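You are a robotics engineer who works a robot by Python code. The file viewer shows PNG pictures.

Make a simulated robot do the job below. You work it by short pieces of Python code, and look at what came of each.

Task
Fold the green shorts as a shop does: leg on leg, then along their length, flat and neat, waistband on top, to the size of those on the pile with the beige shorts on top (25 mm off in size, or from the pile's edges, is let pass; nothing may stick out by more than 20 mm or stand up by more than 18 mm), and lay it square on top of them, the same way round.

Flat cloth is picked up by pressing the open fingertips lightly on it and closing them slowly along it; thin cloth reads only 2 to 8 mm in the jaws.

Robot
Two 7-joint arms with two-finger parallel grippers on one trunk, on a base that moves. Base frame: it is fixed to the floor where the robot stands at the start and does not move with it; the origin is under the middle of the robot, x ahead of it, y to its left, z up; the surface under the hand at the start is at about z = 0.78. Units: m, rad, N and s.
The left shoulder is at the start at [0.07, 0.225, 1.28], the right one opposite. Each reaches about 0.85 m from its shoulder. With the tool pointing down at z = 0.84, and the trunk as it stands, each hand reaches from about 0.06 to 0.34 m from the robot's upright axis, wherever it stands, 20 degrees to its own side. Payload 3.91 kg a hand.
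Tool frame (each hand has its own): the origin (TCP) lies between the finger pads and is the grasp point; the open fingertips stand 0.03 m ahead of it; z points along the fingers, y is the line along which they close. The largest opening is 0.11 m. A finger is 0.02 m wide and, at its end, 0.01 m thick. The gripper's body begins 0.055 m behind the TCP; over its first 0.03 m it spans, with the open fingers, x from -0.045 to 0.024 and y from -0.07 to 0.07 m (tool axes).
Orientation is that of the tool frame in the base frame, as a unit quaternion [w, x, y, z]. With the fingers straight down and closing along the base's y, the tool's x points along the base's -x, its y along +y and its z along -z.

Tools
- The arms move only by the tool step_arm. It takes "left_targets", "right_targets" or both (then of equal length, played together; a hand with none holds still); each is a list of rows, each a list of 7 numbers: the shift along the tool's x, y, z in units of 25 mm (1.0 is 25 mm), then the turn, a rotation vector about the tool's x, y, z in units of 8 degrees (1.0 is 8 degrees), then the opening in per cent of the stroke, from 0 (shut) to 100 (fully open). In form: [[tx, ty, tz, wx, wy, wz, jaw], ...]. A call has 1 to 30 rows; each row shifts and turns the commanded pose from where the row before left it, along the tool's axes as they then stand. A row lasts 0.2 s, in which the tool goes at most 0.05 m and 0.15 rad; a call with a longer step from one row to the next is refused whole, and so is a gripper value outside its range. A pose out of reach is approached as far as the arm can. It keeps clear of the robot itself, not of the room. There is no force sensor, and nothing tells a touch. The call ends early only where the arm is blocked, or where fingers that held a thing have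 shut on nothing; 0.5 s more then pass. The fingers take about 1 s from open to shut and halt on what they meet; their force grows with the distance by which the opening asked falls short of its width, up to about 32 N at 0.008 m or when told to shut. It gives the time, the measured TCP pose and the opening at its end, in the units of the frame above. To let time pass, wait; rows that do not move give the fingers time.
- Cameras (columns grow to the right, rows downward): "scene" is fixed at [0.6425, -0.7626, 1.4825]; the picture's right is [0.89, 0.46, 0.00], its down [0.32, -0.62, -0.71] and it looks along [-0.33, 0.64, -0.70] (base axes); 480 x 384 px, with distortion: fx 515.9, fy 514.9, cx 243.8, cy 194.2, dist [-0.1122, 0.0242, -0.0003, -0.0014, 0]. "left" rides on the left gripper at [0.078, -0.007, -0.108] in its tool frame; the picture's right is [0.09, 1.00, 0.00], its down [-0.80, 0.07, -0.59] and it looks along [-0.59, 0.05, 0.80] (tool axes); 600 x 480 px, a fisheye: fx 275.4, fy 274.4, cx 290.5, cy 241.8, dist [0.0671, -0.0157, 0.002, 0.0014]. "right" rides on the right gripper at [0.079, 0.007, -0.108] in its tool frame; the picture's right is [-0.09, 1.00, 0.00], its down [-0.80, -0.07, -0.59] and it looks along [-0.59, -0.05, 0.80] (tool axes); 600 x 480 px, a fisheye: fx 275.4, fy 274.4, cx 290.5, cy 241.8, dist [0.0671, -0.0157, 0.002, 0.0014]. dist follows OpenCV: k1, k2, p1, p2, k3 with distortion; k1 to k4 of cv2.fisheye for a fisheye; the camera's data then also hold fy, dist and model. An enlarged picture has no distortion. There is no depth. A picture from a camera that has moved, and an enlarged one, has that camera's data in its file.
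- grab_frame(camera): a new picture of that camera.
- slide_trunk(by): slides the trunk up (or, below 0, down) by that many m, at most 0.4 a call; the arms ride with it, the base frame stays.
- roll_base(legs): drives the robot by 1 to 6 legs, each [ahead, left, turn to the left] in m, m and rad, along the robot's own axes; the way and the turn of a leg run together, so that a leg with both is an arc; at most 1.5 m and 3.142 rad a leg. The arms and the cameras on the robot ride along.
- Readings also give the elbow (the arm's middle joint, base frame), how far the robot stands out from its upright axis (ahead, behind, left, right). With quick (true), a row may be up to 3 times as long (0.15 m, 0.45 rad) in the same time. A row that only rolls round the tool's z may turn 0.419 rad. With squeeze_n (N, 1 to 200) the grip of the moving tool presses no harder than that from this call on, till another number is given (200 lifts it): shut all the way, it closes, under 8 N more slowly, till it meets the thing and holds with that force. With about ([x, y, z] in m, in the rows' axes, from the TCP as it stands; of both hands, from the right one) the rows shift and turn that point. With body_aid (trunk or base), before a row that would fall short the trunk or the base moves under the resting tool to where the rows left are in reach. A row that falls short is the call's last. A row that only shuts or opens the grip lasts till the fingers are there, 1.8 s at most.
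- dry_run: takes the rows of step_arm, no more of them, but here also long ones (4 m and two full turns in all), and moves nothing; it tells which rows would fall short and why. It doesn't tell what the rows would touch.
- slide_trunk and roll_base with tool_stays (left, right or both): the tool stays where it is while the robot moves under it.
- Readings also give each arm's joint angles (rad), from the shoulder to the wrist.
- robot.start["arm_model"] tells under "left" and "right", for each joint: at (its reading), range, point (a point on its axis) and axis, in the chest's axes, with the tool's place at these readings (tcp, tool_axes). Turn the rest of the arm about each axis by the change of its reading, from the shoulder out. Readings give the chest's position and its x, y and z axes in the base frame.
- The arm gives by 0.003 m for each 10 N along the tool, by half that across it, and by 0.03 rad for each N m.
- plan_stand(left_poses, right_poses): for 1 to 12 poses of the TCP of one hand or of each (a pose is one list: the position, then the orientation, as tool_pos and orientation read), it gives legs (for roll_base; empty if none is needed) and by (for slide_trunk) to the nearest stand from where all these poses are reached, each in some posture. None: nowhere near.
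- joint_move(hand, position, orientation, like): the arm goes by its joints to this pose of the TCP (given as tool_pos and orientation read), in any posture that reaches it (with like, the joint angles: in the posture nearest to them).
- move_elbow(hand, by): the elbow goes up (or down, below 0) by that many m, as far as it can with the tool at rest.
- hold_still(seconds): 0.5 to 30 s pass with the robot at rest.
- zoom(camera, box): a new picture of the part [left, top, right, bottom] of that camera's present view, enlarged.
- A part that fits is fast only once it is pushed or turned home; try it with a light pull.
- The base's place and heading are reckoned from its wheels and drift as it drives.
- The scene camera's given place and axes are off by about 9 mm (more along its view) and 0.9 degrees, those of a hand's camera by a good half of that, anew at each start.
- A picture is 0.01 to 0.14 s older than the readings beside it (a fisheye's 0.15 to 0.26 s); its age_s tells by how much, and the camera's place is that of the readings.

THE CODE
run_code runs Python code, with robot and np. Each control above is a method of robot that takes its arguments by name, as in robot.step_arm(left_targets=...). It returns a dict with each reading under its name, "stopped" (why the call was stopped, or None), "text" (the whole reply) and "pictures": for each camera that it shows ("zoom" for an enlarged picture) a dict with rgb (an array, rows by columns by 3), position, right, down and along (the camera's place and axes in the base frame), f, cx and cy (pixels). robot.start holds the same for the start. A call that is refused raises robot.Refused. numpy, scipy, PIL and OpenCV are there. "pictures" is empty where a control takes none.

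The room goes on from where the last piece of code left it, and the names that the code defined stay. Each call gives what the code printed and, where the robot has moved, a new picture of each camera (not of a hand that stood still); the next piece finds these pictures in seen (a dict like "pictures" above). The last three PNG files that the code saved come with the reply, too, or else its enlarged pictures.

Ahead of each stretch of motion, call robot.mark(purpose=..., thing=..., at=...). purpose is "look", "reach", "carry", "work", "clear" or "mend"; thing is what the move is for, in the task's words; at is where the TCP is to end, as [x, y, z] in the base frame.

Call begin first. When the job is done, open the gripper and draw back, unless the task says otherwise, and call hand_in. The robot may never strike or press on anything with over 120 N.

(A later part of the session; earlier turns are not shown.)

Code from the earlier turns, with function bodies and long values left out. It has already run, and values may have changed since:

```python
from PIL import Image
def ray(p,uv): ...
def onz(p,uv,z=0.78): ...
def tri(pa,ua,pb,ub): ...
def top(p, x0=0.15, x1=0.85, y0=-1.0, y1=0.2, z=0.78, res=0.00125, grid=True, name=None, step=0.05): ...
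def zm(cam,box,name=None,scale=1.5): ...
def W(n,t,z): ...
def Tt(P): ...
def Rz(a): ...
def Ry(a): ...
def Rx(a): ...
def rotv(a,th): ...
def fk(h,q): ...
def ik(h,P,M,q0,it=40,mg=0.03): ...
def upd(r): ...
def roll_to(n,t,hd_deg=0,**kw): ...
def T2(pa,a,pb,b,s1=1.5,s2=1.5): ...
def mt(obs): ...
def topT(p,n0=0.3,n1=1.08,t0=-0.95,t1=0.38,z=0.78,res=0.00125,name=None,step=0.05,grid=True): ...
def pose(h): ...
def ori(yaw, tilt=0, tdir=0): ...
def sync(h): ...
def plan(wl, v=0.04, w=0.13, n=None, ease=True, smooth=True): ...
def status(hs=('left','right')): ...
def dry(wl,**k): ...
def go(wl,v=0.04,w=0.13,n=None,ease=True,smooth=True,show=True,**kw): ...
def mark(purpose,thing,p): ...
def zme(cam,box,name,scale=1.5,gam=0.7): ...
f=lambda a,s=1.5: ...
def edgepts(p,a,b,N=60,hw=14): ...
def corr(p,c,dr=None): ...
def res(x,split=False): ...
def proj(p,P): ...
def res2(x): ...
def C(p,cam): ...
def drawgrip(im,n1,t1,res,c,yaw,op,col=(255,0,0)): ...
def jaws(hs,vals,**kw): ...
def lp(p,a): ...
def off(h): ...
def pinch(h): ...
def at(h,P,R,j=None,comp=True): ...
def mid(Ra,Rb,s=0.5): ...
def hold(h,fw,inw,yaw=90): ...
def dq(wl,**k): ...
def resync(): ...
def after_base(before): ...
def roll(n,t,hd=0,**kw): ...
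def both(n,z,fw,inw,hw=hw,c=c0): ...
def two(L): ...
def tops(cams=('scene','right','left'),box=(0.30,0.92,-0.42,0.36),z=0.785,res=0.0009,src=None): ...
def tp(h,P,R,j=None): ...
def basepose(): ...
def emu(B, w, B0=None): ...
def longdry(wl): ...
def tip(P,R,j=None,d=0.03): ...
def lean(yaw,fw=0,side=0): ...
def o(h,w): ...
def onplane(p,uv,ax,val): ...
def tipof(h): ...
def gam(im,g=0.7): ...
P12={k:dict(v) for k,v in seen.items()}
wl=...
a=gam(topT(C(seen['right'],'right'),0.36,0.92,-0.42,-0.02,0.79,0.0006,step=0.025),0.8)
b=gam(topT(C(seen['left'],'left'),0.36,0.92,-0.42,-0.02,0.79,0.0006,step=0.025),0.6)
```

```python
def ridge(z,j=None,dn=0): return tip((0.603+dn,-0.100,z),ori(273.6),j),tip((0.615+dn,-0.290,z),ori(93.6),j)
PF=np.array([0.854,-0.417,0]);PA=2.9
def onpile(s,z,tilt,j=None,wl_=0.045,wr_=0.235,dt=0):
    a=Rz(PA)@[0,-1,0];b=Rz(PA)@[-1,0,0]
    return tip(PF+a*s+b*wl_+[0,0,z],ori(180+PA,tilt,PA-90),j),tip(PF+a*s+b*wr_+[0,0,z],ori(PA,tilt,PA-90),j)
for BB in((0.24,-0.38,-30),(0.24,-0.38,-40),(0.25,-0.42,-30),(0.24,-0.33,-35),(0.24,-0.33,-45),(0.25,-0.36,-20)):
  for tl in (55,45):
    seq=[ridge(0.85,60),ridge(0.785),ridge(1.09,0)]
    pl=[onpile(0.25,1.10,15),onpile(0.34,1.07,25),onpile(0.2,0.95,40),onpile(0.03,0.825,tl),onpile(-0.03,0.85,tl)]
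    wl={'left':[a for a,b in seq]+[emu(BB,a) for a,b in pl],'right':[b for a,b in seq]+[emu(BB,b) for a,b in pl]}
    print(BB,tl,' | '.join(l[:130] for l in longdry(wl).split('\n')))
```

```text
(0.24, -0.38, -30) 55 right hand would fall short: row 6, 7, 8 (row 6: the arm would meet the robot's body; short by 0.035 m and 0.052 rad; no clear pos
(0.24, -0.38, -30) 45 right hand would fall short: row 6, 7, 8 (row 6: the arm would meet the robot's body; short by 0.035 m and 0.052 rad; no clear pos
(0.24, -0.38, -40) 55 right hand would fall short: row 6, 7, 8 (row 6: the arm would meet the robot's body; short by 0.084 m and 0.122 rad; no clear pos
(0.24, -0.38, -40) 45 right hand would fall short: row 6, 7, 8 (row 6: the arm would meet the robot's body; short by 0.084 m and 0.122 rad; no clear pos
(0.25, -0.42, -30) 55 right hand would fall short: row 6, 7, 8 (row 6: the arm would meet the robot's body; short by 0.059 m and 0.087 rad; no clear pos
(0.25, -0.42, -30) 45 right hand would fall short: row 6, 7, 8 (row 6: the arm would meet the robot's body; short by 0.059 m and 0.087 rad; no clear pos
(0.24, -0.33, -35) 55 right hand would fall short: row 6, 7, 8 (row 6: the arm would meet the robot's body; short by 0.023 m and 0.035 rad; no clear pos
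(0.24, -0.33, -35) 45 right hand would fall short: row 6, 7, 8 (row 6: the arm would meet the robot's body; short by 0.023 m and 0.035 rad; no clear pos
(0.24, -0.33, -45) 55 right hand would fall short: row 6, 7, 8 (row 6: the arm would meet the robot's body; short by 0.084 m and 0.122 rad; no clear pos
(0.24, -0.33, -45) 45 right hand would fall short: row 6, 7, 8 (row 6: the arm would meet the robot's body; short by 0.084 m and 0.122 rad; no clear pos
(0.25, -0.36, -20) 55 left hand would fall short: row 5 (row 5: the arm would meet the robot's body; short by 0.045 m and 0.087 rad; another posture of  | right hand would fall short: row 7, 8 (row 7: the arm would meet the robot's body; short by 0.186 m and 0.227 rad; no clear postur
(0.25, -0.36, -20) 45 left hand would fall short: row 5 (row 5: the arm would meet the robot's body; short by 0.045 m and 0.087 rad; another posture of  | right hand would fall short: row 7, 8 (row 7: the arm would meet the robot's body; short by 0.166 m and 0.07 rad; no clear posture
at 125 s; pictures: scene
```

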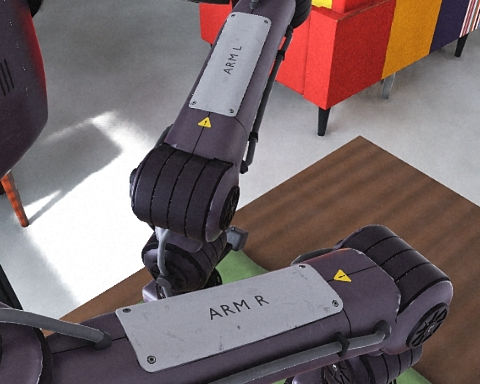

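```python
import itertools
for BB in [(0.25,t,h) for t in(-0.28,-0.23,-0.18) for h in(-25,-35,-45)]:
  for tl in (50,):
    seq=[ridge(0.85,60),ridge(0.785),ridge(1.09,0)]
    pl=[onpile(0.22,1.10,35),onpile(0.32,1.07,tl),onpile(0.18,0.95,tl),onpile(0.03,0.825,tl),onpile(-0.02,0.84,tl)]
    wl={'left':[a for a,b in seq]+[emu(BB,a) for a,b in pl],'right':[b for a,b in seq]+[emu(BB,b) for a,b in pl]}
    print(BB,tl,' | '.join(l[:125] for l in longdry(wl).split('\n')))
```

```text
(0.25, -0.28, -25) 50 right hand would fall short: row 7, 8 (row 7: the arm would meet the robot's body; short by 0.192 m and 0.0 rad; no clear pos
(0.25, -0.28, -35) 50 right hand would fall short: row 6, 7, 8 (row 6: the arm would meet the robot's body; short by 0.078 m and 0.0 rad; no clear 
(0.25, -0.28, -45) 50 right hand would fall short: row 6, 7, 8 (row 6: the arm would meet the robot's body; short by 0.157 m and 0.0 rad; no clear 
(0.25, -0.23, -25) 50 left hand would fall short: row 5 (row 5: the arm would meet the robot's body; short by 0.006 m and 0.017 rad; another postur | right hand would fall short: row 7, 8 (row 7: the arm would meet the robot's body; short by 0.122 m and 0.0 rad; no clear pos
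(0.25, -0.23, -35) 50 right hand would fall short: row 6, 7, 8 (row 6: the arm would meet the robot's body; short by 0.009 m and 0.0 rad; no clear 
(0.25, -0.23, -45) 50 right hand would fall short: row 6, 7, 8 (row 6: the arm would meet the robot's body; short by 0.092 m and 0.0 rad; no clear 
(0.25, -0.18, -25) 50 left hand would fall short: row 5, 6 (row 5: the arm would meet the robot's body; short by 0.097 m and 0.244 rad; another pos | right hand would fall short: row 7, 8 (row 7: the arm would meet the robot's body; short by 0.058 m and 0.0 rad; no clear pos
(0.25, -0.18, -35) 50 right hand would fall short: row 7, 8 (row 7: the arm would meet the robot's body; short by 0.131 m and 0.0 rad; no clear pos
(0.25, -0.18, -45) 50 right hand would fall short: row 6, 7, 8 (row 6: the arm would meet the robot's body; short by 0.012 m and 0.0 rad; no clear
at 125 s; pictures: scene
```

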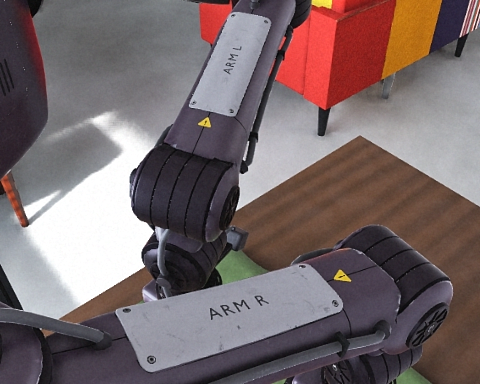

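```python
def test(BB,pl):
    seq=[ridge(0.85,60),ridge(0.785),ridge(1.09,0)]
    wl={'left':[a for a,b in seq]+[emu(BB,a) for a,b in pl],'right':[b for a,b in seq]+[emu(BB,b) for a,b in pl]}
    t=longdry(wl)
    if 'every row' in t: return 'ok'
    import re
    return ' '.join(l[0].upper()+re.search(r'row ([\d, ]+)',l).group(1).replace(' ','') for l in t.split('\n') if 'fall short' in l)
for hd in(-15,-25,-35):
  for tl in(30,45):
    out=[]
    for tb in(-0.42,-0.36,-0.30,-0.24,-0.18,-0.12):
        BB=(0.25,tb,hd)
        e=test(BB,[onpile(0.12,1.05,tl),onpile(0.10,0.90,tl),onpile(0.03,0.825,tl)])
        s=test(BB,[onpile(0.2,1.09,tl),onpile(0.32,1.07,tl),onpile(0.2,0.96,tl)])
        out.append(f'{tb}: end {e}, start {s}')
    print(hd,tl,' | '.join(out))
```

```text
-15 30 -0.42: end R5,6, start ok | -0.36: end R6, start L5 | -0.3: end ok, start L5,6 | -0.24: end ok, start L4,5,6 | -0.18: end ok, start L4,5,6 | -0.12: end L4,5,6, start L4,5,6
-15 45 -0.42: end R4,5,6, start R4,6 | -0.36: end R4,5,6, start ok | -0.3: end R6, start L5 | -0.24: end R6, start L5,6 | -0.18: end ok, start L4,5,6 | -0.12: end ok, start L4,5,6
-25 30 -0.42: end R4,5,6, start ok | -0.36: end R5,6, start ok | -0.3: end R6, start L5 | -0.24: end ok, start L5,6 | -0.18: end ok, start L5,6 | -0.12: end ok, start L4,5,6
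-25 45 -0.42: end R4,5,6, start R4,5,6 | -0.36: end R4,5,6, start R4,6 | -0.3: end R4,5,6, start ok | -0.24: end R6, start L5 | -0.18: end R6, start L5,6 | -0.12: end ok, start L4,5,6
-35 30 -0.42: end R4,5,6, start R4,5,6 | -0.36: end R4,5,6, start ok | -0.3: end R5,6, start ok | -0.24: end R6, start ok | -0.18: end ok, start L5,6 | -0.12: end ok, start L5,6
-35 45 -0.42: end R4,5,6, start R4,5,6 | -0.36: end R4,5,6, start R4,5,6 | -0.3: end R4,5,6, start R4,6 | -0.24: end R4,5,6, start ok | -0.18: end R6, start L5 | -0.12: end R6, start L5,6
at 125 s; pictures: scene
```

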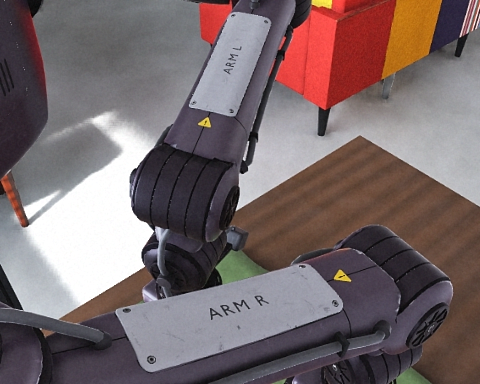

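```python
OFF={h:off(h) for h in('left','right')}
a,b=ridge(0.86,58)
wl={'left':[o('left',tip((0.595,-0.19,0.89),ori(277),80)),o('left',a)],'right':[o('right',tip((0.73,-0.29,0.885),ori(100),80)),o('right',b)]}
s=dq(wl,v=0.035);print(s)
if s=='ok':
    mark('reach','green shorts, cross-fold line',b[0])
    r=go(wl,v=0.035)
```

```text
ok
left p [ 0.6011 -0.0996  0.8896] err [-1.9  4.1  2. ] rot err [-0.4 -0.   0.4] open 0.0636 q [1.604, 0.555, -2.035, 1.635, -1.117, 0.002, 0.613] elbow [0.37 0.01 1.28]
right p [ 0.6155 -0.2891  0.8896] err [-1.2  2.4 -1.8] rot err [-0.3 -0.2 -0.1] open 0.0639 q [1.456, 0.283, -1.859, 1.733, -1.278, -0.164, 1.915] elbow [ 0.72 -0.54  1.24]
t 127.6 chest [ 0.269 -0.469  1.28 ] hd 30.5
at 128 s; pictures: scene, right, left
```

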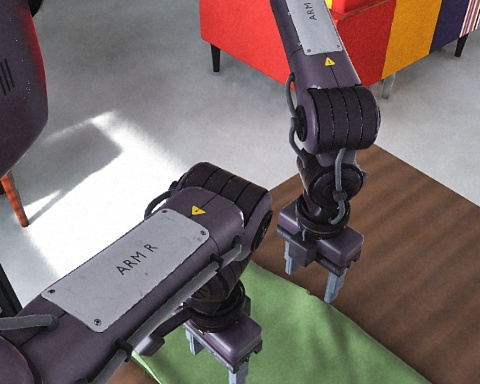

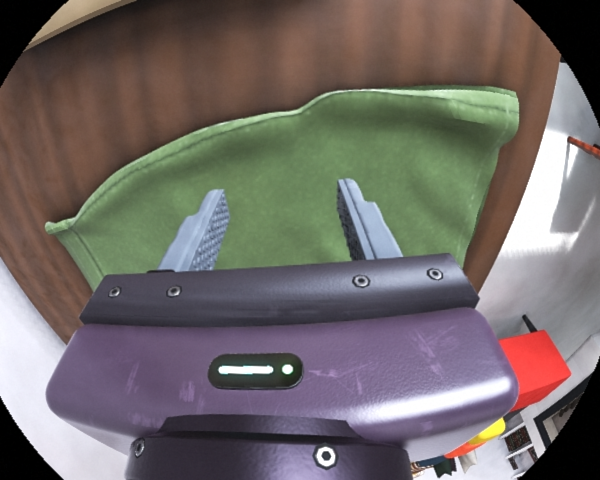

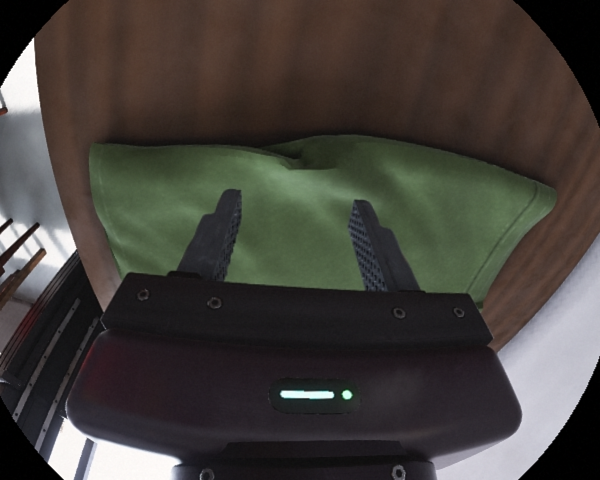

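```python
P16={k:dict(v) for k,v in seen.items()}
a=gam(topT(C(seen['left'],'left'),0.36,0.92,-0.24,0.02,0.793,0.0006,step=0.025),0.6);b=gam(topT(C(seen['right'],'right'),0.36,0.92,-0.46,-0.2,0.792,0.0006,step=0.025),0.8)
drawgrip(a,0.92,0.02,0.0006,(0.603,-0.10),273.6,0.064);drawgrip(b,0.92,-0.2,0.0006,(0.615,-0.29),93.6,0.064)
Image.fromarray(np.hstack([a,b])).save('a.png')
Zl16=zme('left',[230,110,370,210],'z0.png',1.4,0.6)
a=topT(C(P12['right'],'right'),0.52,0.92,-0.70,-0.38,0.802,0.0006,step=0.025);b=gam(topT(C(P12['left'],'left'),0.52,0.92,-0.70,-0.38,0.802,0.0006,step=0.025))
Image.fromarray(np.hstack([a,b])).save('b.png')
```

```text
at 128 s; pictures: a.png, z0.png, b.png
```

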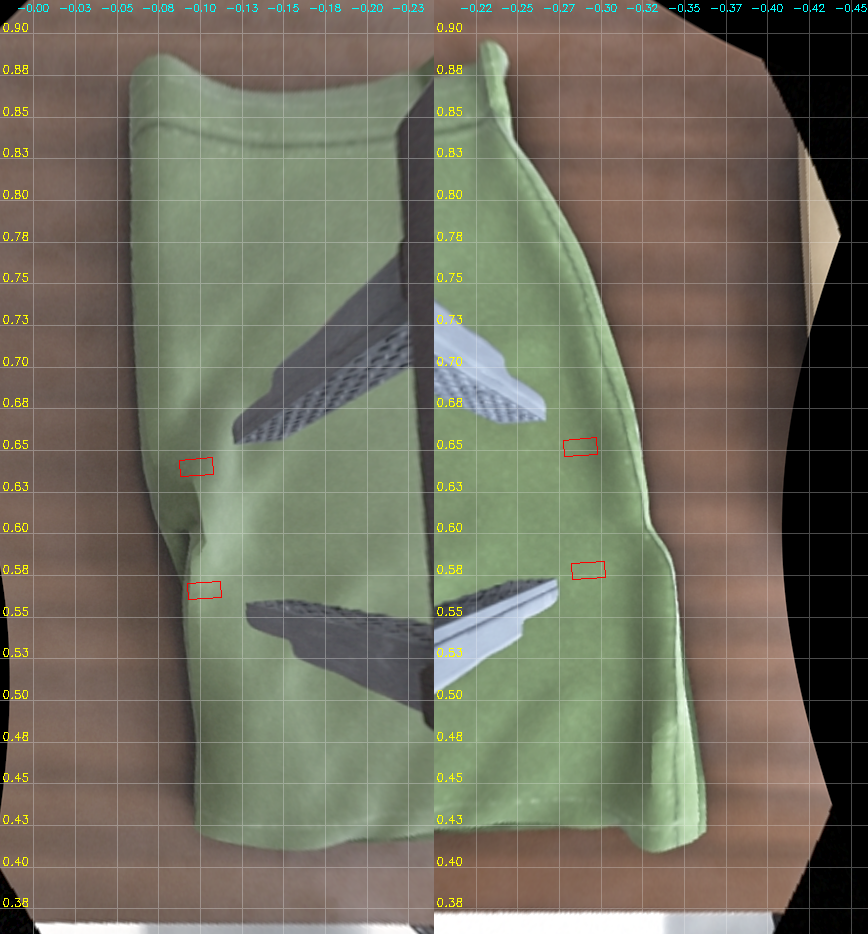

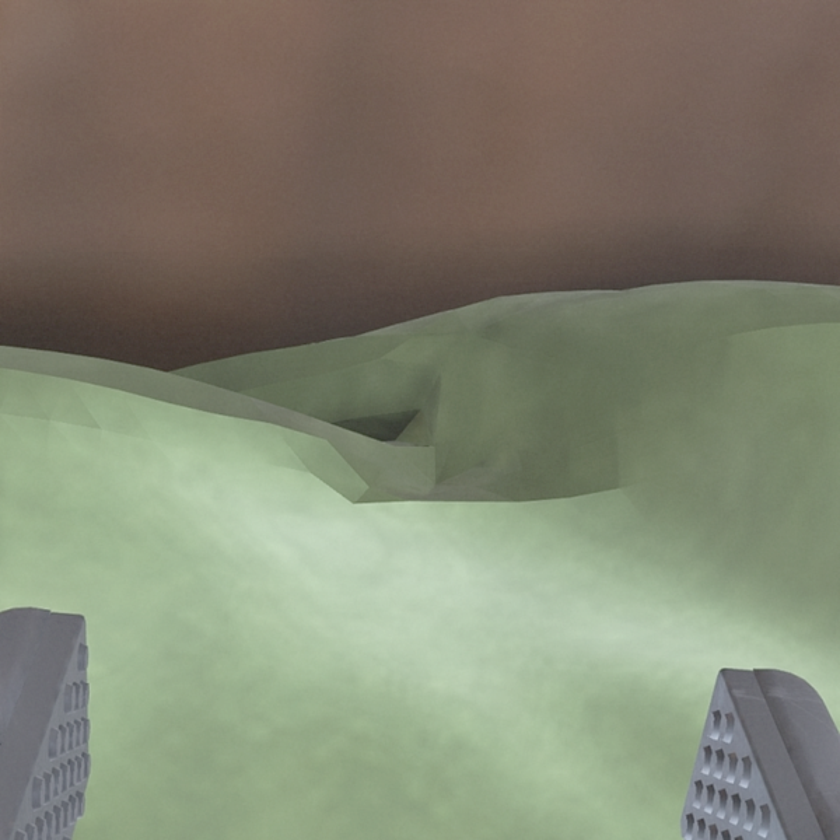

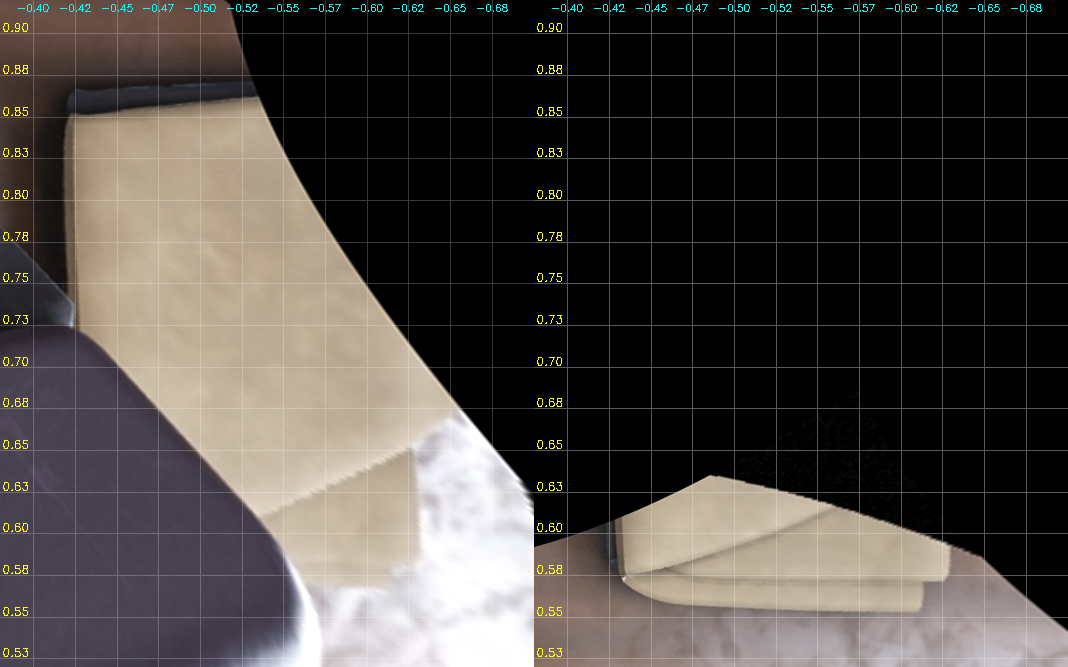

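```python
OFF={h:off(h) for h in('left','right')}
def ridge(z,j=None): return tip((0.612,-0.125,z),ori(273),j),tip((0.621,-0.295,z),ori(93),j)
wl=two([tuple(o(h,w) for h,w in zip(('left','right'),ridge(z,60))) for z in (0.805,0.7822)])
s=dq(wl,v=0.02);print(s)
if s=='ok':
    mark('reach','green shorts, cross-fold line',(0.621,-0.295,0.812))
    r=go(wl,v=0.02)
    for h in('left','right'): print(h,tipof(h).round(4),((off(h)-OFF[h])*1000).round(1))
```

```text
ok
left p [ 0.6127 -0.1255  0.8144] err [-1.2  3.5  4.2] rot err [-0.1  0.1  0. ] open 0.066 q [1.438, 0.41, -2.072, 1.45, -1.005, -0.058, 0.578] elbow [ 0.4  -0.01  1.23]
right p [ 0.6202 -0.2953  0.8152] err [-2.1  2.1  1.2] rot err [-0.3 -0.2 -0.2] open 0.0636 q [1.339, 0.251, -1.967, 1.583, -1.124, -0.234, 1.81] elbow [ 0.71 -0.53  1.2 ]
t 129.4 chest [ 0.268 -0.47   1.28 ] hd 30.5
left [ 0.6127 -0.1256  0.7844] [ 0.7 -0.5  2.2]
right [ 0.6203 -0.2955  0.7852] [-0.8 -0.3  3. ]
at 129 s; pictures: scene, right, left
```

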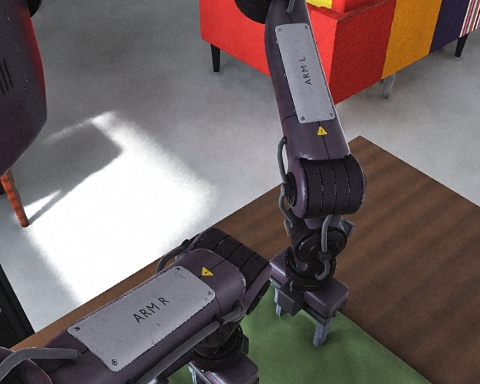

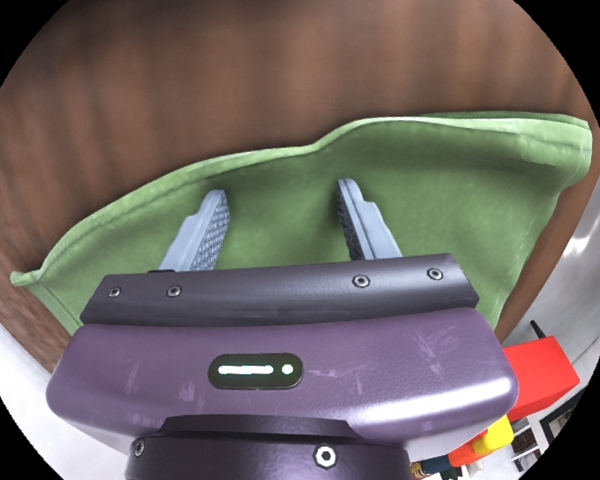

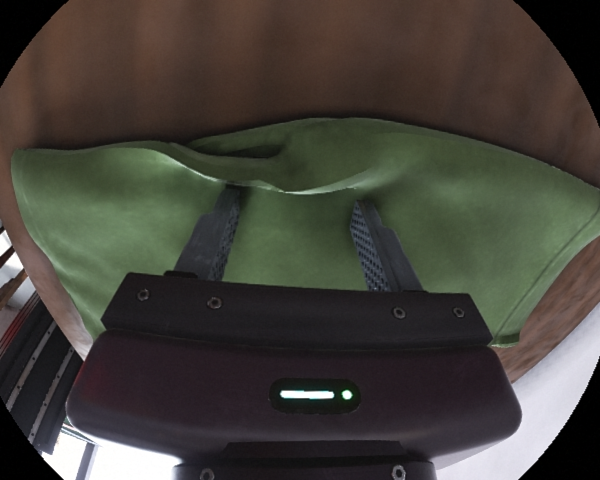

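```python
mark('work','green shorts: fold along their length',(0.621,-0.295,0.812))
r=jaws(['left','right'],[48,36,24,0])
Zl=zme('left',[190,90,410,280],'z0.png',1.4,0.6);Zr=zme('right',[180,90,400,270],'z1.png',1.4,0.8)
```

```text
left p [ 0.613  -0.1253  0.8143] err [-0.9  3.7  4.1] rot err [-0.3 -0.1  0.3] open 0.0075 q [1.438, 0.415, -2.07, 1.454, -1.004, -0.059, 0.578] elbow [ 0.4  -0.01  1.23]
right p [ 0.6208 -0.295   0.8158] err [-1.4  2.4  1.8] rot err [ 0.  -0.2  0. ] open 0.0096 q [1.339, 0.257, -1.963, 1.588, -1.121, -0.237, 1.803] elbow [ 0.71 -0.54  1.2 ]
t 137.0 chest [ 0.268 -0.47   1.28 ] hd 30.5
at 137 s; pictures: scene, right, left, z0.png, z1.png
```

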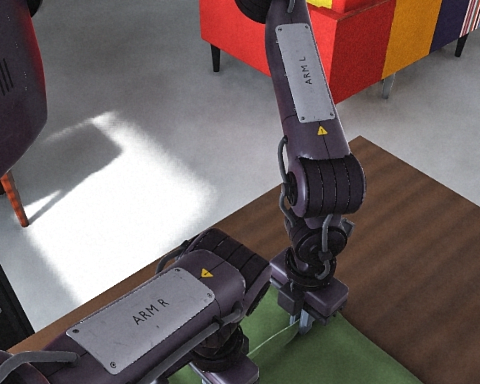

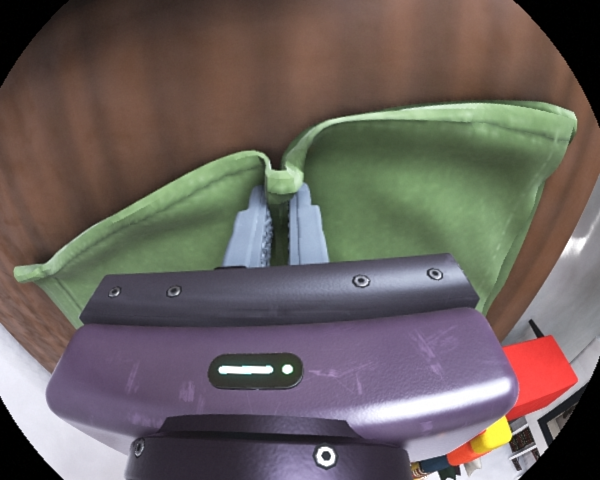

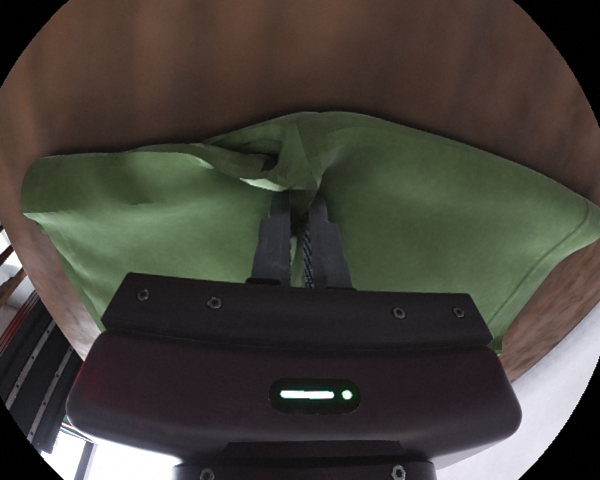

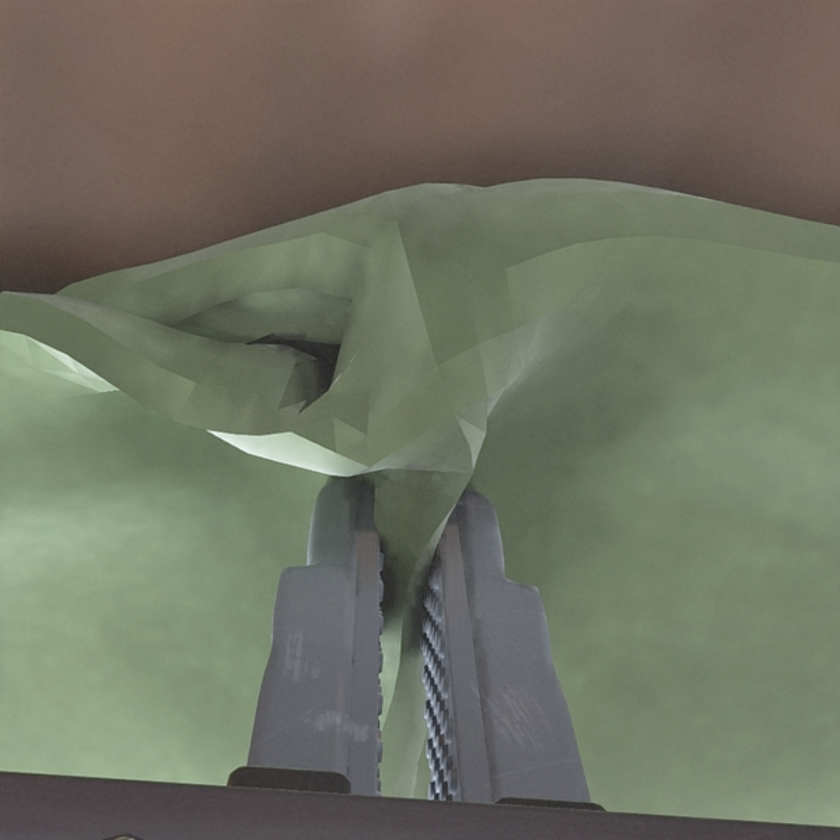

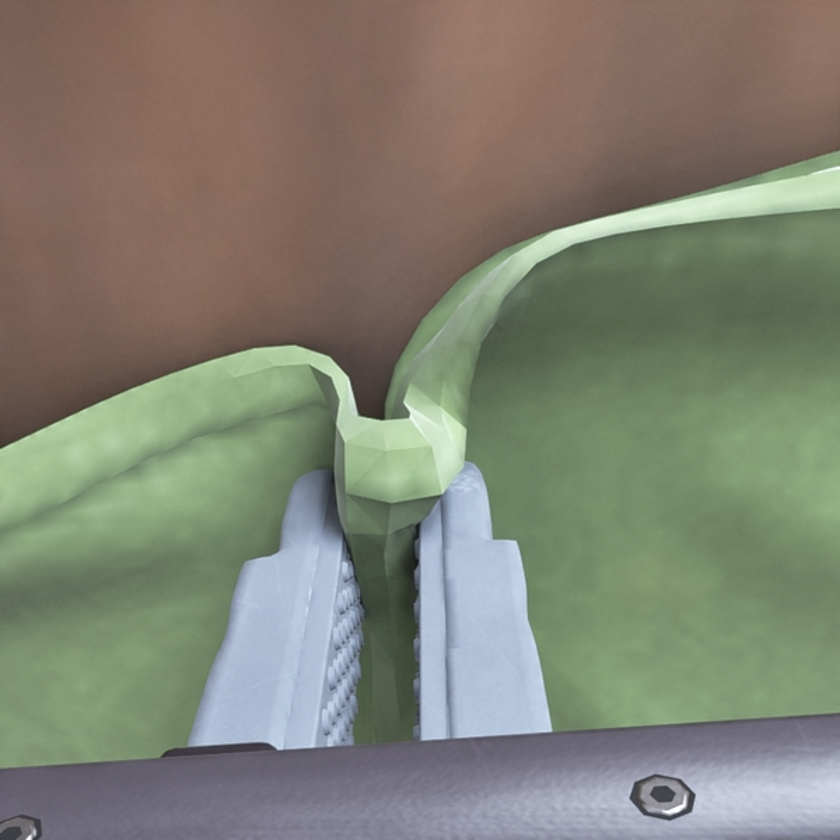

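```python
wl=two([tuple(o(h,w) for h,w in zip(('left','right'),ridge(z,0))) for z in (0.90,)])
mark('work','green shorts: fold along their length',(0.621,-0.295,1.10))
r=go(wl,v=0.02)
Zl=zme('left',[150,60,450,280],'z0.png',1.5,0.6);Zr=zme('right',[140,60,440,270],'z1.png',1.5,0.8)
```

```text
left p [ 0.6126 -0.1252  0.9293] err [-1.3  3.9  1.3] rot err [-0.4  0.1  0.3] open 0.0051 q [1.655, 0.513, -1.974, 1.676, -1.199, 0.037, 0.679] elbow [0.38 0.01 1.3 ]
right p [ 0.6207 -0.2949  0.9296] err [-1.5  2.5 -2.2] rot err [-0.2 -0.1 -0.1] open 0.0081 q [1.597, 0.305, -1.894, 1.82, -1.262, -0.058, 1.984] elbow [ 0.73 -0.54  1.28]
t 138.9 chest [ 0.27  -0.469  1.283] hd 30.5
at 139 s; pictures: scene, right, left, z0.png, z1.png
```

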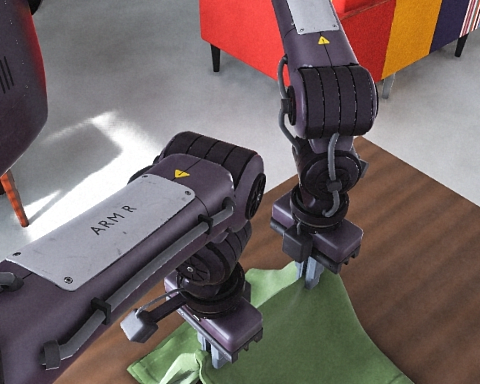

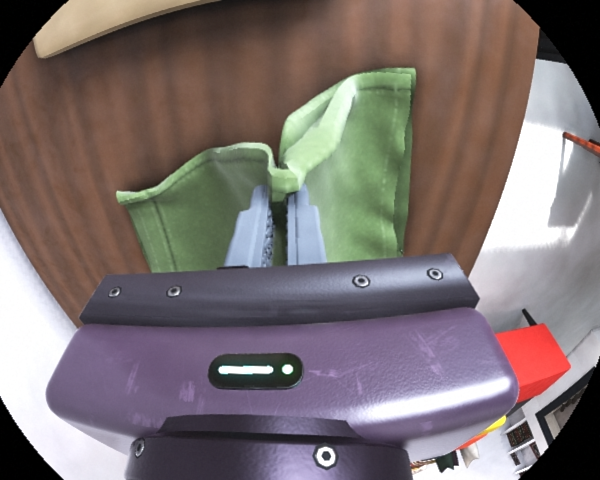

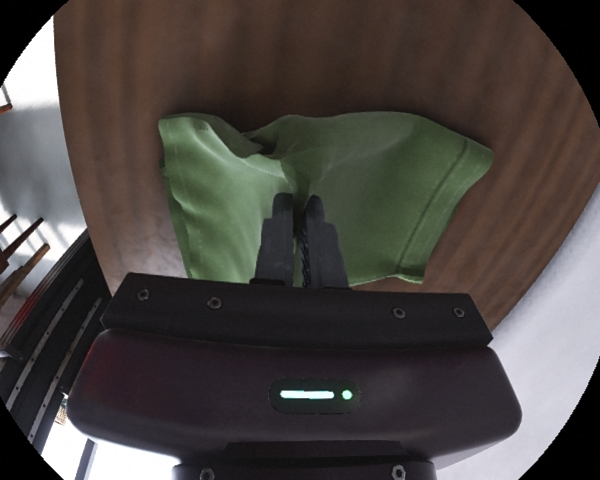

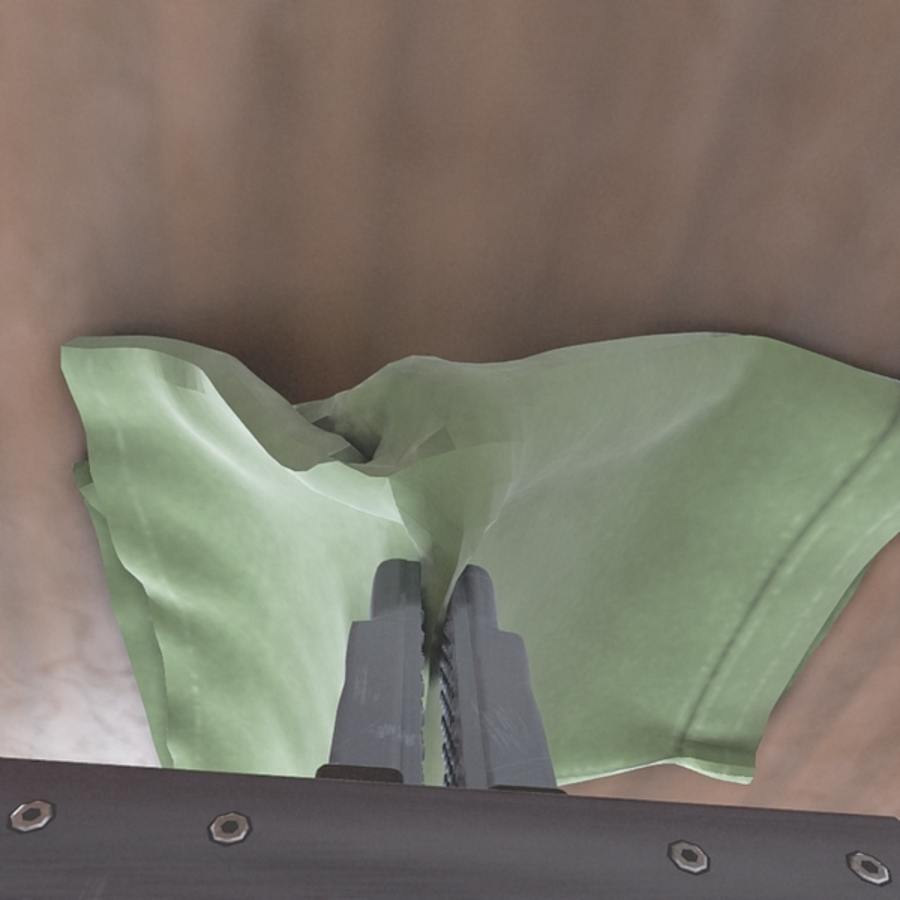

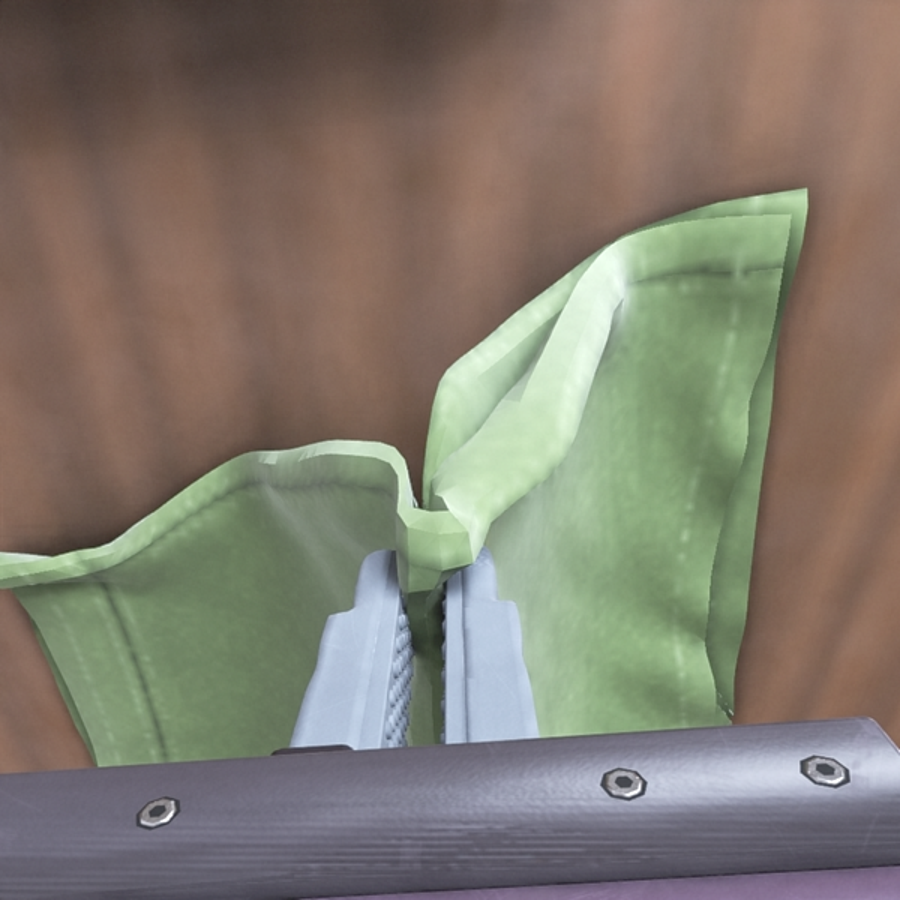

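```python
wl=two([tuple(o(h,w) for h,w in zip(('left','right'),ridge(z,0))) for z in (1.075,)])
s=dq(wl,v=0.025);print(s)
if s=='ok':
    r=go(wl,v=0.025)
    Zl=zme('left',[190,60,410,280],'z0.png',1.5,0.6);Zr=zme('right',[170,60,390,270],'z1.png',1.5,0.8)
```

```text
ok
left p [ 0.6119 -0.1246  1.1048] err [-2.   4.5  1.8] rot err [-0.4  0.1  0.2] open 0.0051 q [2.196, 0.494, -2.086, 1.808, -1.251, 0.483, 0.777] elbow [ 0.34 -0.02  1.43]
right p [ 0.6197 -0.294   1.1055] err [-2.5  3.4 -1.3] rot err [-0.5  0.1 -0.1] open 0.0081 q [2.182, 0.312, -1.909, 1.965, -1.222, 0.482, 2.119] elbow [ 0.69 -0.57  1.44]
t 141.4 chest [ 0.269 -0.469  1.281] hd 30.5
at 143 s; pictures: scene, right, left, z0.png, z1.png
```

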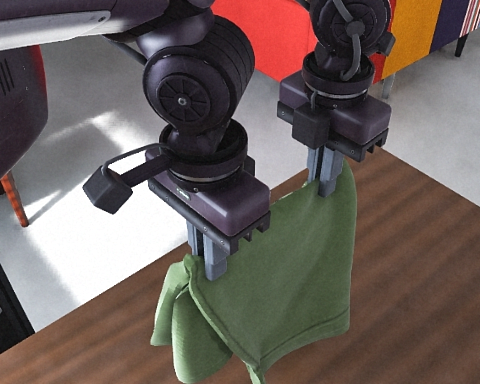

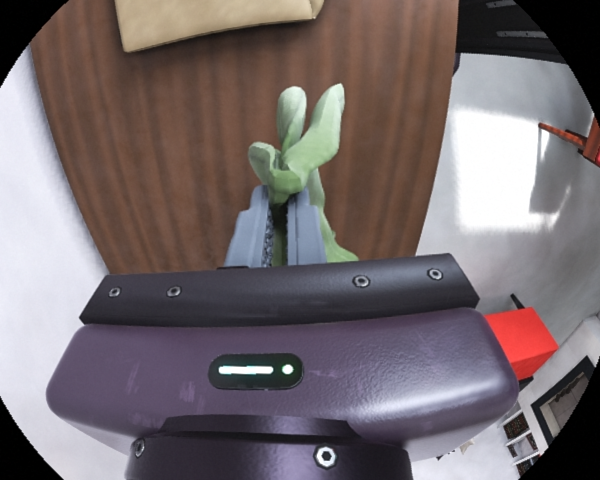

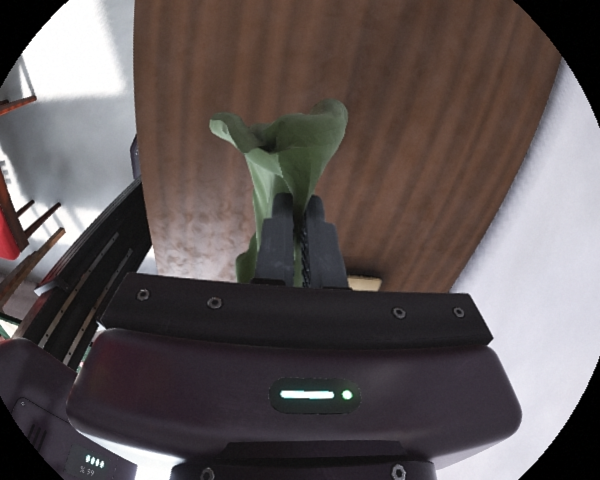

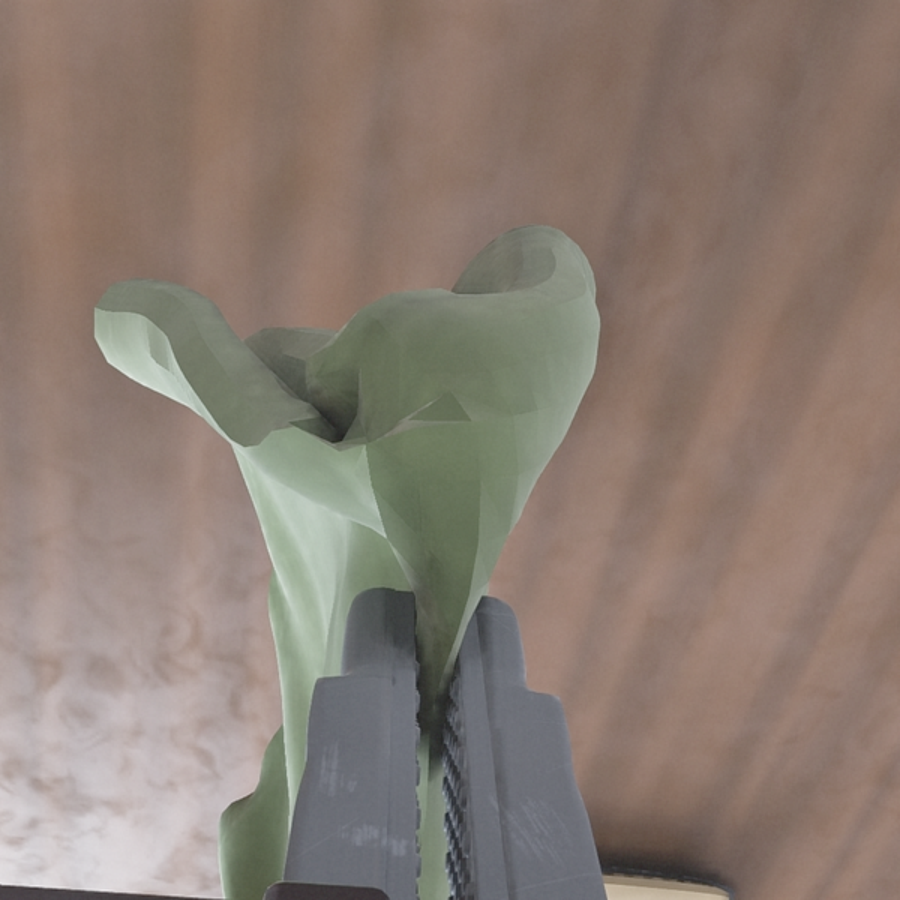

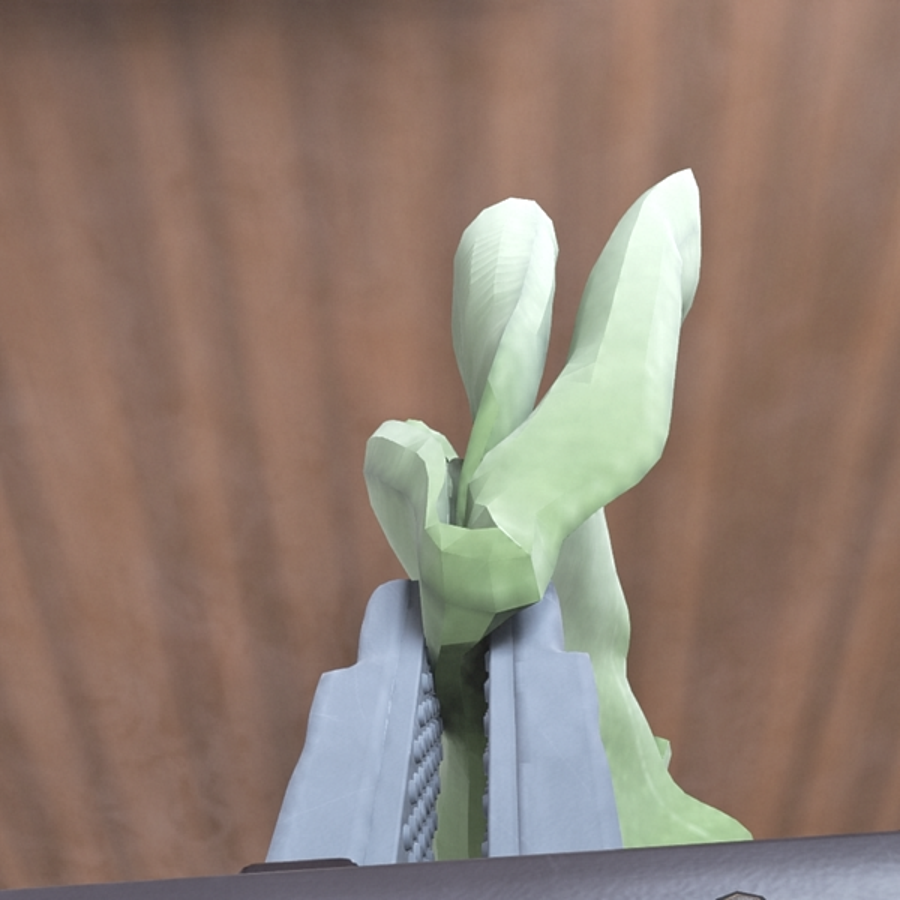

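```python
P17={k:dict(v) for k,v in seen.items()}
Zs=zme('scene',[135,150,375,384],'z0.png',2.3,0.8)
topT(C(seen['right'],'right'),0.52,0.92,-0.62,-0.38,0.802,0.0006,step=0.025,name='a.png')
Rc=C(seen['right'],'right')
print(Tt(onz(Rc,[(126,51),(316,18),(220,32)],0.802)).round(4))
print(mt([(Rc,(126,51)),(C(P12['right'],'right'),(511,186))]), mt([(Rc,(316,18)),(C(P12['left'],'left'),(430,49))]))
print(tipof('left'),tipof('right'))
```

```text
[[ 0.8513 -0.421   0.802 ]
 [ 0.576  -0.4342  0.802 ]
 [ 0.7058 -0.4221  0.802 ]]
(array([ 0.8507, -0.4214,  0.8039]), [[-0.4, -0.3], [-0.8, 0.3]]) (array([ 0.5748, -0.4355,  0.797 ]), [[0.6, -0.3], [-0.3, -1.2]])
[ 0.61188695 -0.12476478  1.0748006 ] [ 0.61972094 -0.29426726  1.0755012 ]
at 145 s; pictures: z0.png, a.png
```

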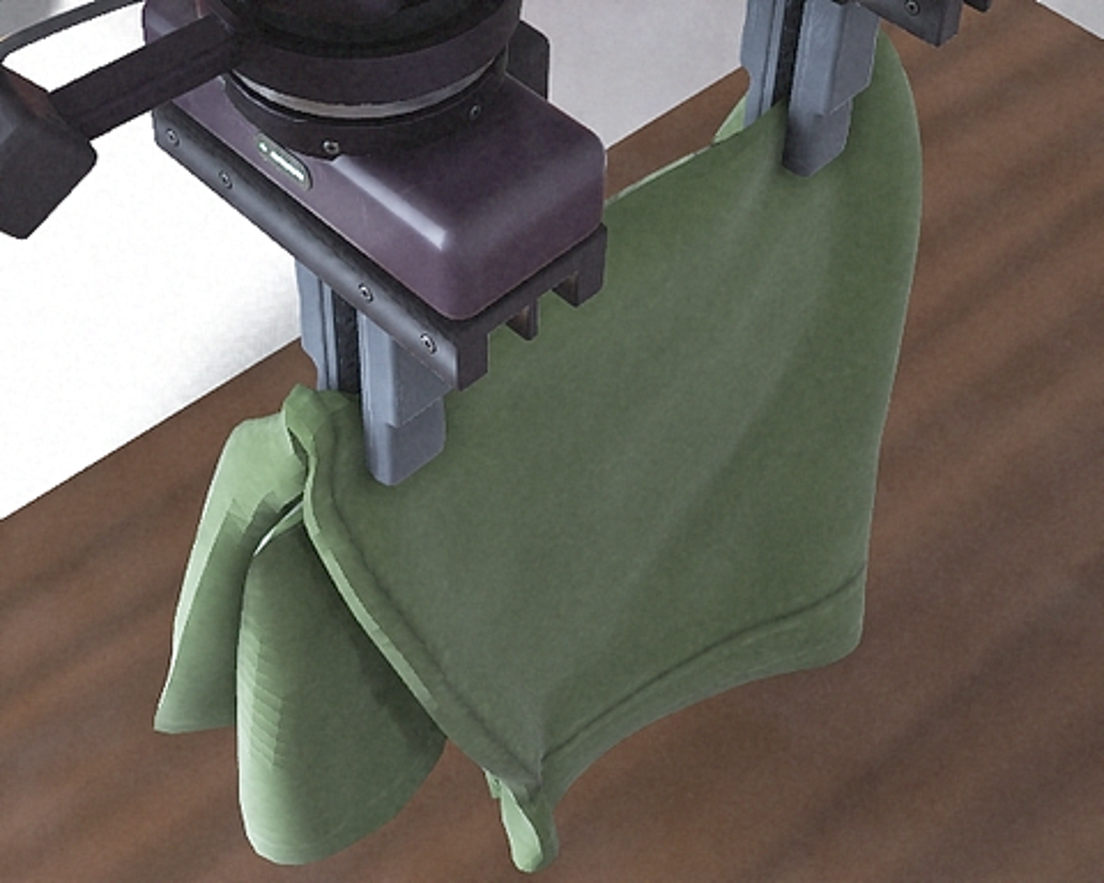

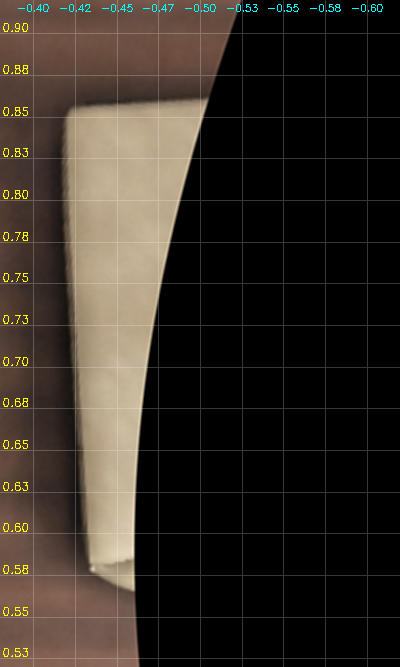

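```python
import re
PF=np.array([0.855,-0.419,0]);PA=2.9
def op(s,z,tilt,j=None): return onpile(s,z,tilt,j,0.065,0.235)
av=Rz(PA)@[0,-1,0]
def test2(B1,ride,s0,t0,t1,t2):
    B2=(B1[0]-av[0]*ride,B1[1]-av[1]*ride,B1[2]);s1=0.11+ride
    pl=[(B1,op(s0,1.078,t0)),(B1,op((s0+s1)/2,1.0,(t0+t1)/2)),(B1,op(s1,0.925,t1)),(B2,op(0.03,0.826,t2)),(B2,op(-0.005,0.86,t2-5))]
    t=longdry({'left':[emu(B,w[0]) for B,w in pl],'right':[emu(B,w[1]) for B,w in pl]})
    if 'every row' in t: return 'ok'
    return ' '.join(l[0].upper()+re.search(r'row ([\d, ]+)',l).group(1).replace(' ','') for l in t.split('\n') if 'fall short' in l)
for hd in(-20,-28,-35):
  for tl in((40,40,40),(45,45,45),(50,48,45)):
    print(hd,tl,[(tb,test2((0.255,tb,hd),0.14,0.41,*tl)) for tb in(-0.42,-0.38,-0.34,-0.30,-0.26)])
```

```text
-20 (40, 40, 40) [(-0.42, 'R4,5'), (-0.38, 'ok'), (-0.34, 'L1,2'), (-0.3, 'L1,2'), (-0.26, 'L1,2,3')]
-20 (45, 45, 45) [(-0.42, 'R4,5'), (-0.38, 'R4,5'), (-0.34, 'L1'), (-0.3, 'L1,2'), (-0.26, 'L1,2,3')]
-20 (50, 48, 45) [(-0.42, 'R3,4,5'), (-0.38, 'R4,5'), (-0.34, 'L1'), (-0.3, 'L1,2'), (-0.26, 'L1,2')]
-28 (40, 40, 40) [(-0.42, 'R3,4,5'), (-0.38, 'R4,5'), (-0.34, 'R4,5'), (-0.3, 'L1'), (-0.26, 'L1,2')]
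-28 (45, 45, 45) [(-0.42, 'R3,4,5'), (-0.38, 'R3,4,5'), (-0.34, 'R4,5'), (-0.3, 'L1 R4'), (-0.26, 'L1,2')]
-28 (50, 48, 45) [(-0.42, 'R3,4,5'), (-0.38, 'R3,4,5'), (-0.34, 'R4,5'), (-0.3, 'R4'), (-0.26, 'L1,2')]
-35 (40, 40, 40) [(-0.42, 'R3,4,5'), (-0.38, 'R3,4,5'), (-0.34, 'R4,5'), (-0.3, 'R4,5'), (-0.26, 'L1')]
-35 (45, 45, 45) [(-0.42, 'R2,3,4,5'), (-0.38, 'R3,4,5'), (-0.34, 'R3,4,5'), (-0.3, 'R4,5'), (-0.26, 'L1')]
-35 (50, 48, 45) [(-0.42, 'R2,3,4,5'), (-0.38, 'R3,4,5'), (-0.34, 'R3,4,5'), (-0.3, 'R4,5'), (-0.26, 'R4')]
at 145 s; pictures: scene
```

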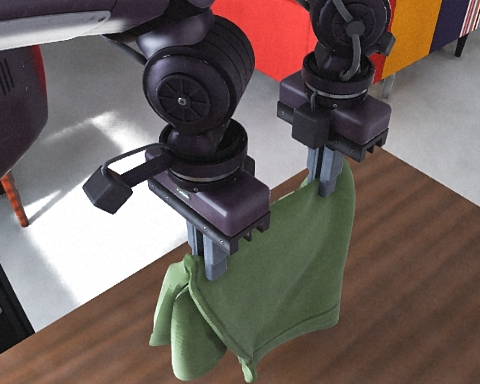

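```python
B1=(0.255,-0.378,-20)
mark('carry','green shorts to the pile',(0.64,-0.79,1.09))
r=roll(*B1)
print(basepose(),tipof('left'),tipof('right'))
```

```text
left p [ 0.7433 -0.4227  1.1045] err [2.2 4.4 1.8] rot err [-0.2  0.3  0.2] open 0.0048 q [2.196, 0.492, -2.086, 1.808, -1.251, 0.483, 0.778] elbow [ 0.65 -0.15  1.43]
right p [ 0.6179 -0.5374  1.1053] err [ 1.   4.1 -1.3] rot err [-0.3  0.4 -0.1] open 0.0081 q [2.18, 0.312, -1.909, 1.967, -1.222, 0.482, 2.119] elbow [ 0.45 -0.77  1.44]
t 147.2 chest [ 0.259 -0.381  1.281] hd -19.5
(np.float64(0.25379275797810663), np.float64(-0.37995438673328435), np.float64(-19.48107391088002)) [ 0.7431352  -0.42275487  1.07450054] [ 0.6177071  -0.53749585  1.07530096]
at 147 s; pictures: scene, right, left
```

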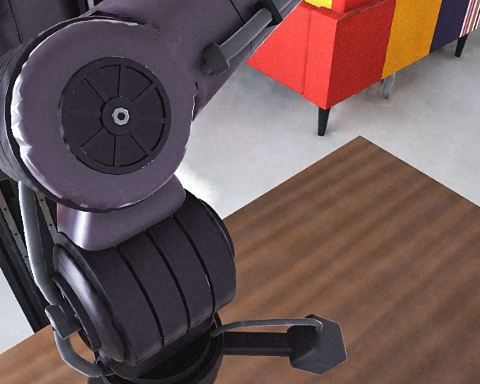

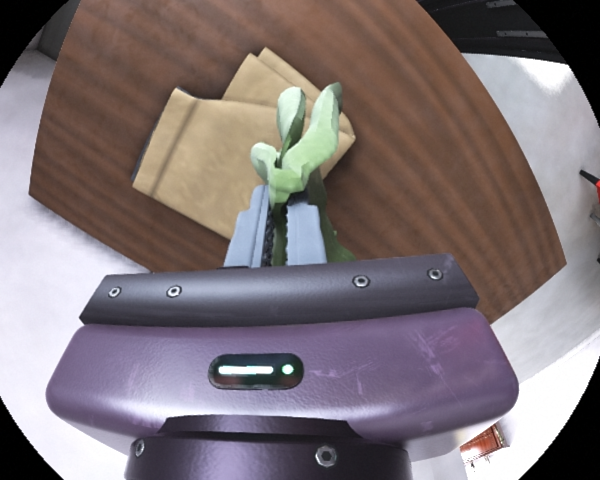

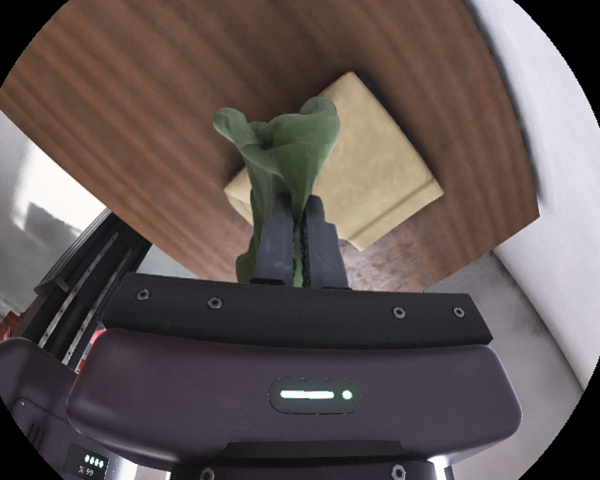

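```python
P18={k:dict(v) for k,v in seen.items()}
Lc=C(seen['left'],'left');Rc=C(seen['right'],'right')
print('far waist',mt([(Lc,(444,194)),(Rc,(133,185))]));print('near waist',mt([(Lc,(361,251)),(Rc,(176,88))]));print('near fold',mt([(Lc,(225,189)),(Rc,(355,137))]))
print('far fold',Tt(onz(Lc,[(352,71)],0.803)).round(4))
a=topT(Lc,0.52,0.92,-0.74,-0.38,0.802,0.0006,step=0.025);b=topT(Rc,0.52,0.92,-0.74,-0.38,0.802,0.0006,step=0.025)
Image.fromarray(np.hstack([a,b])).save('a.png')
```

```text
far waist (array([ 0.8625, -0.6855,  0.8072]), [[-0.5, -0.2], [-0.5, 0.2]])
near waist (array([ 0.6755, -0.6934,  0.8076]), [[-0.1, -0.1], [-0.2, 0.1]])
near fold (array([ 0.5756, -0.436 ,  0.8007]), [[0.1, 0.0], [0.0, 0.0]])
far fold [[ 0.8458 -0.4236  0.803 ]]
at 147 s; pictures: a.png
```

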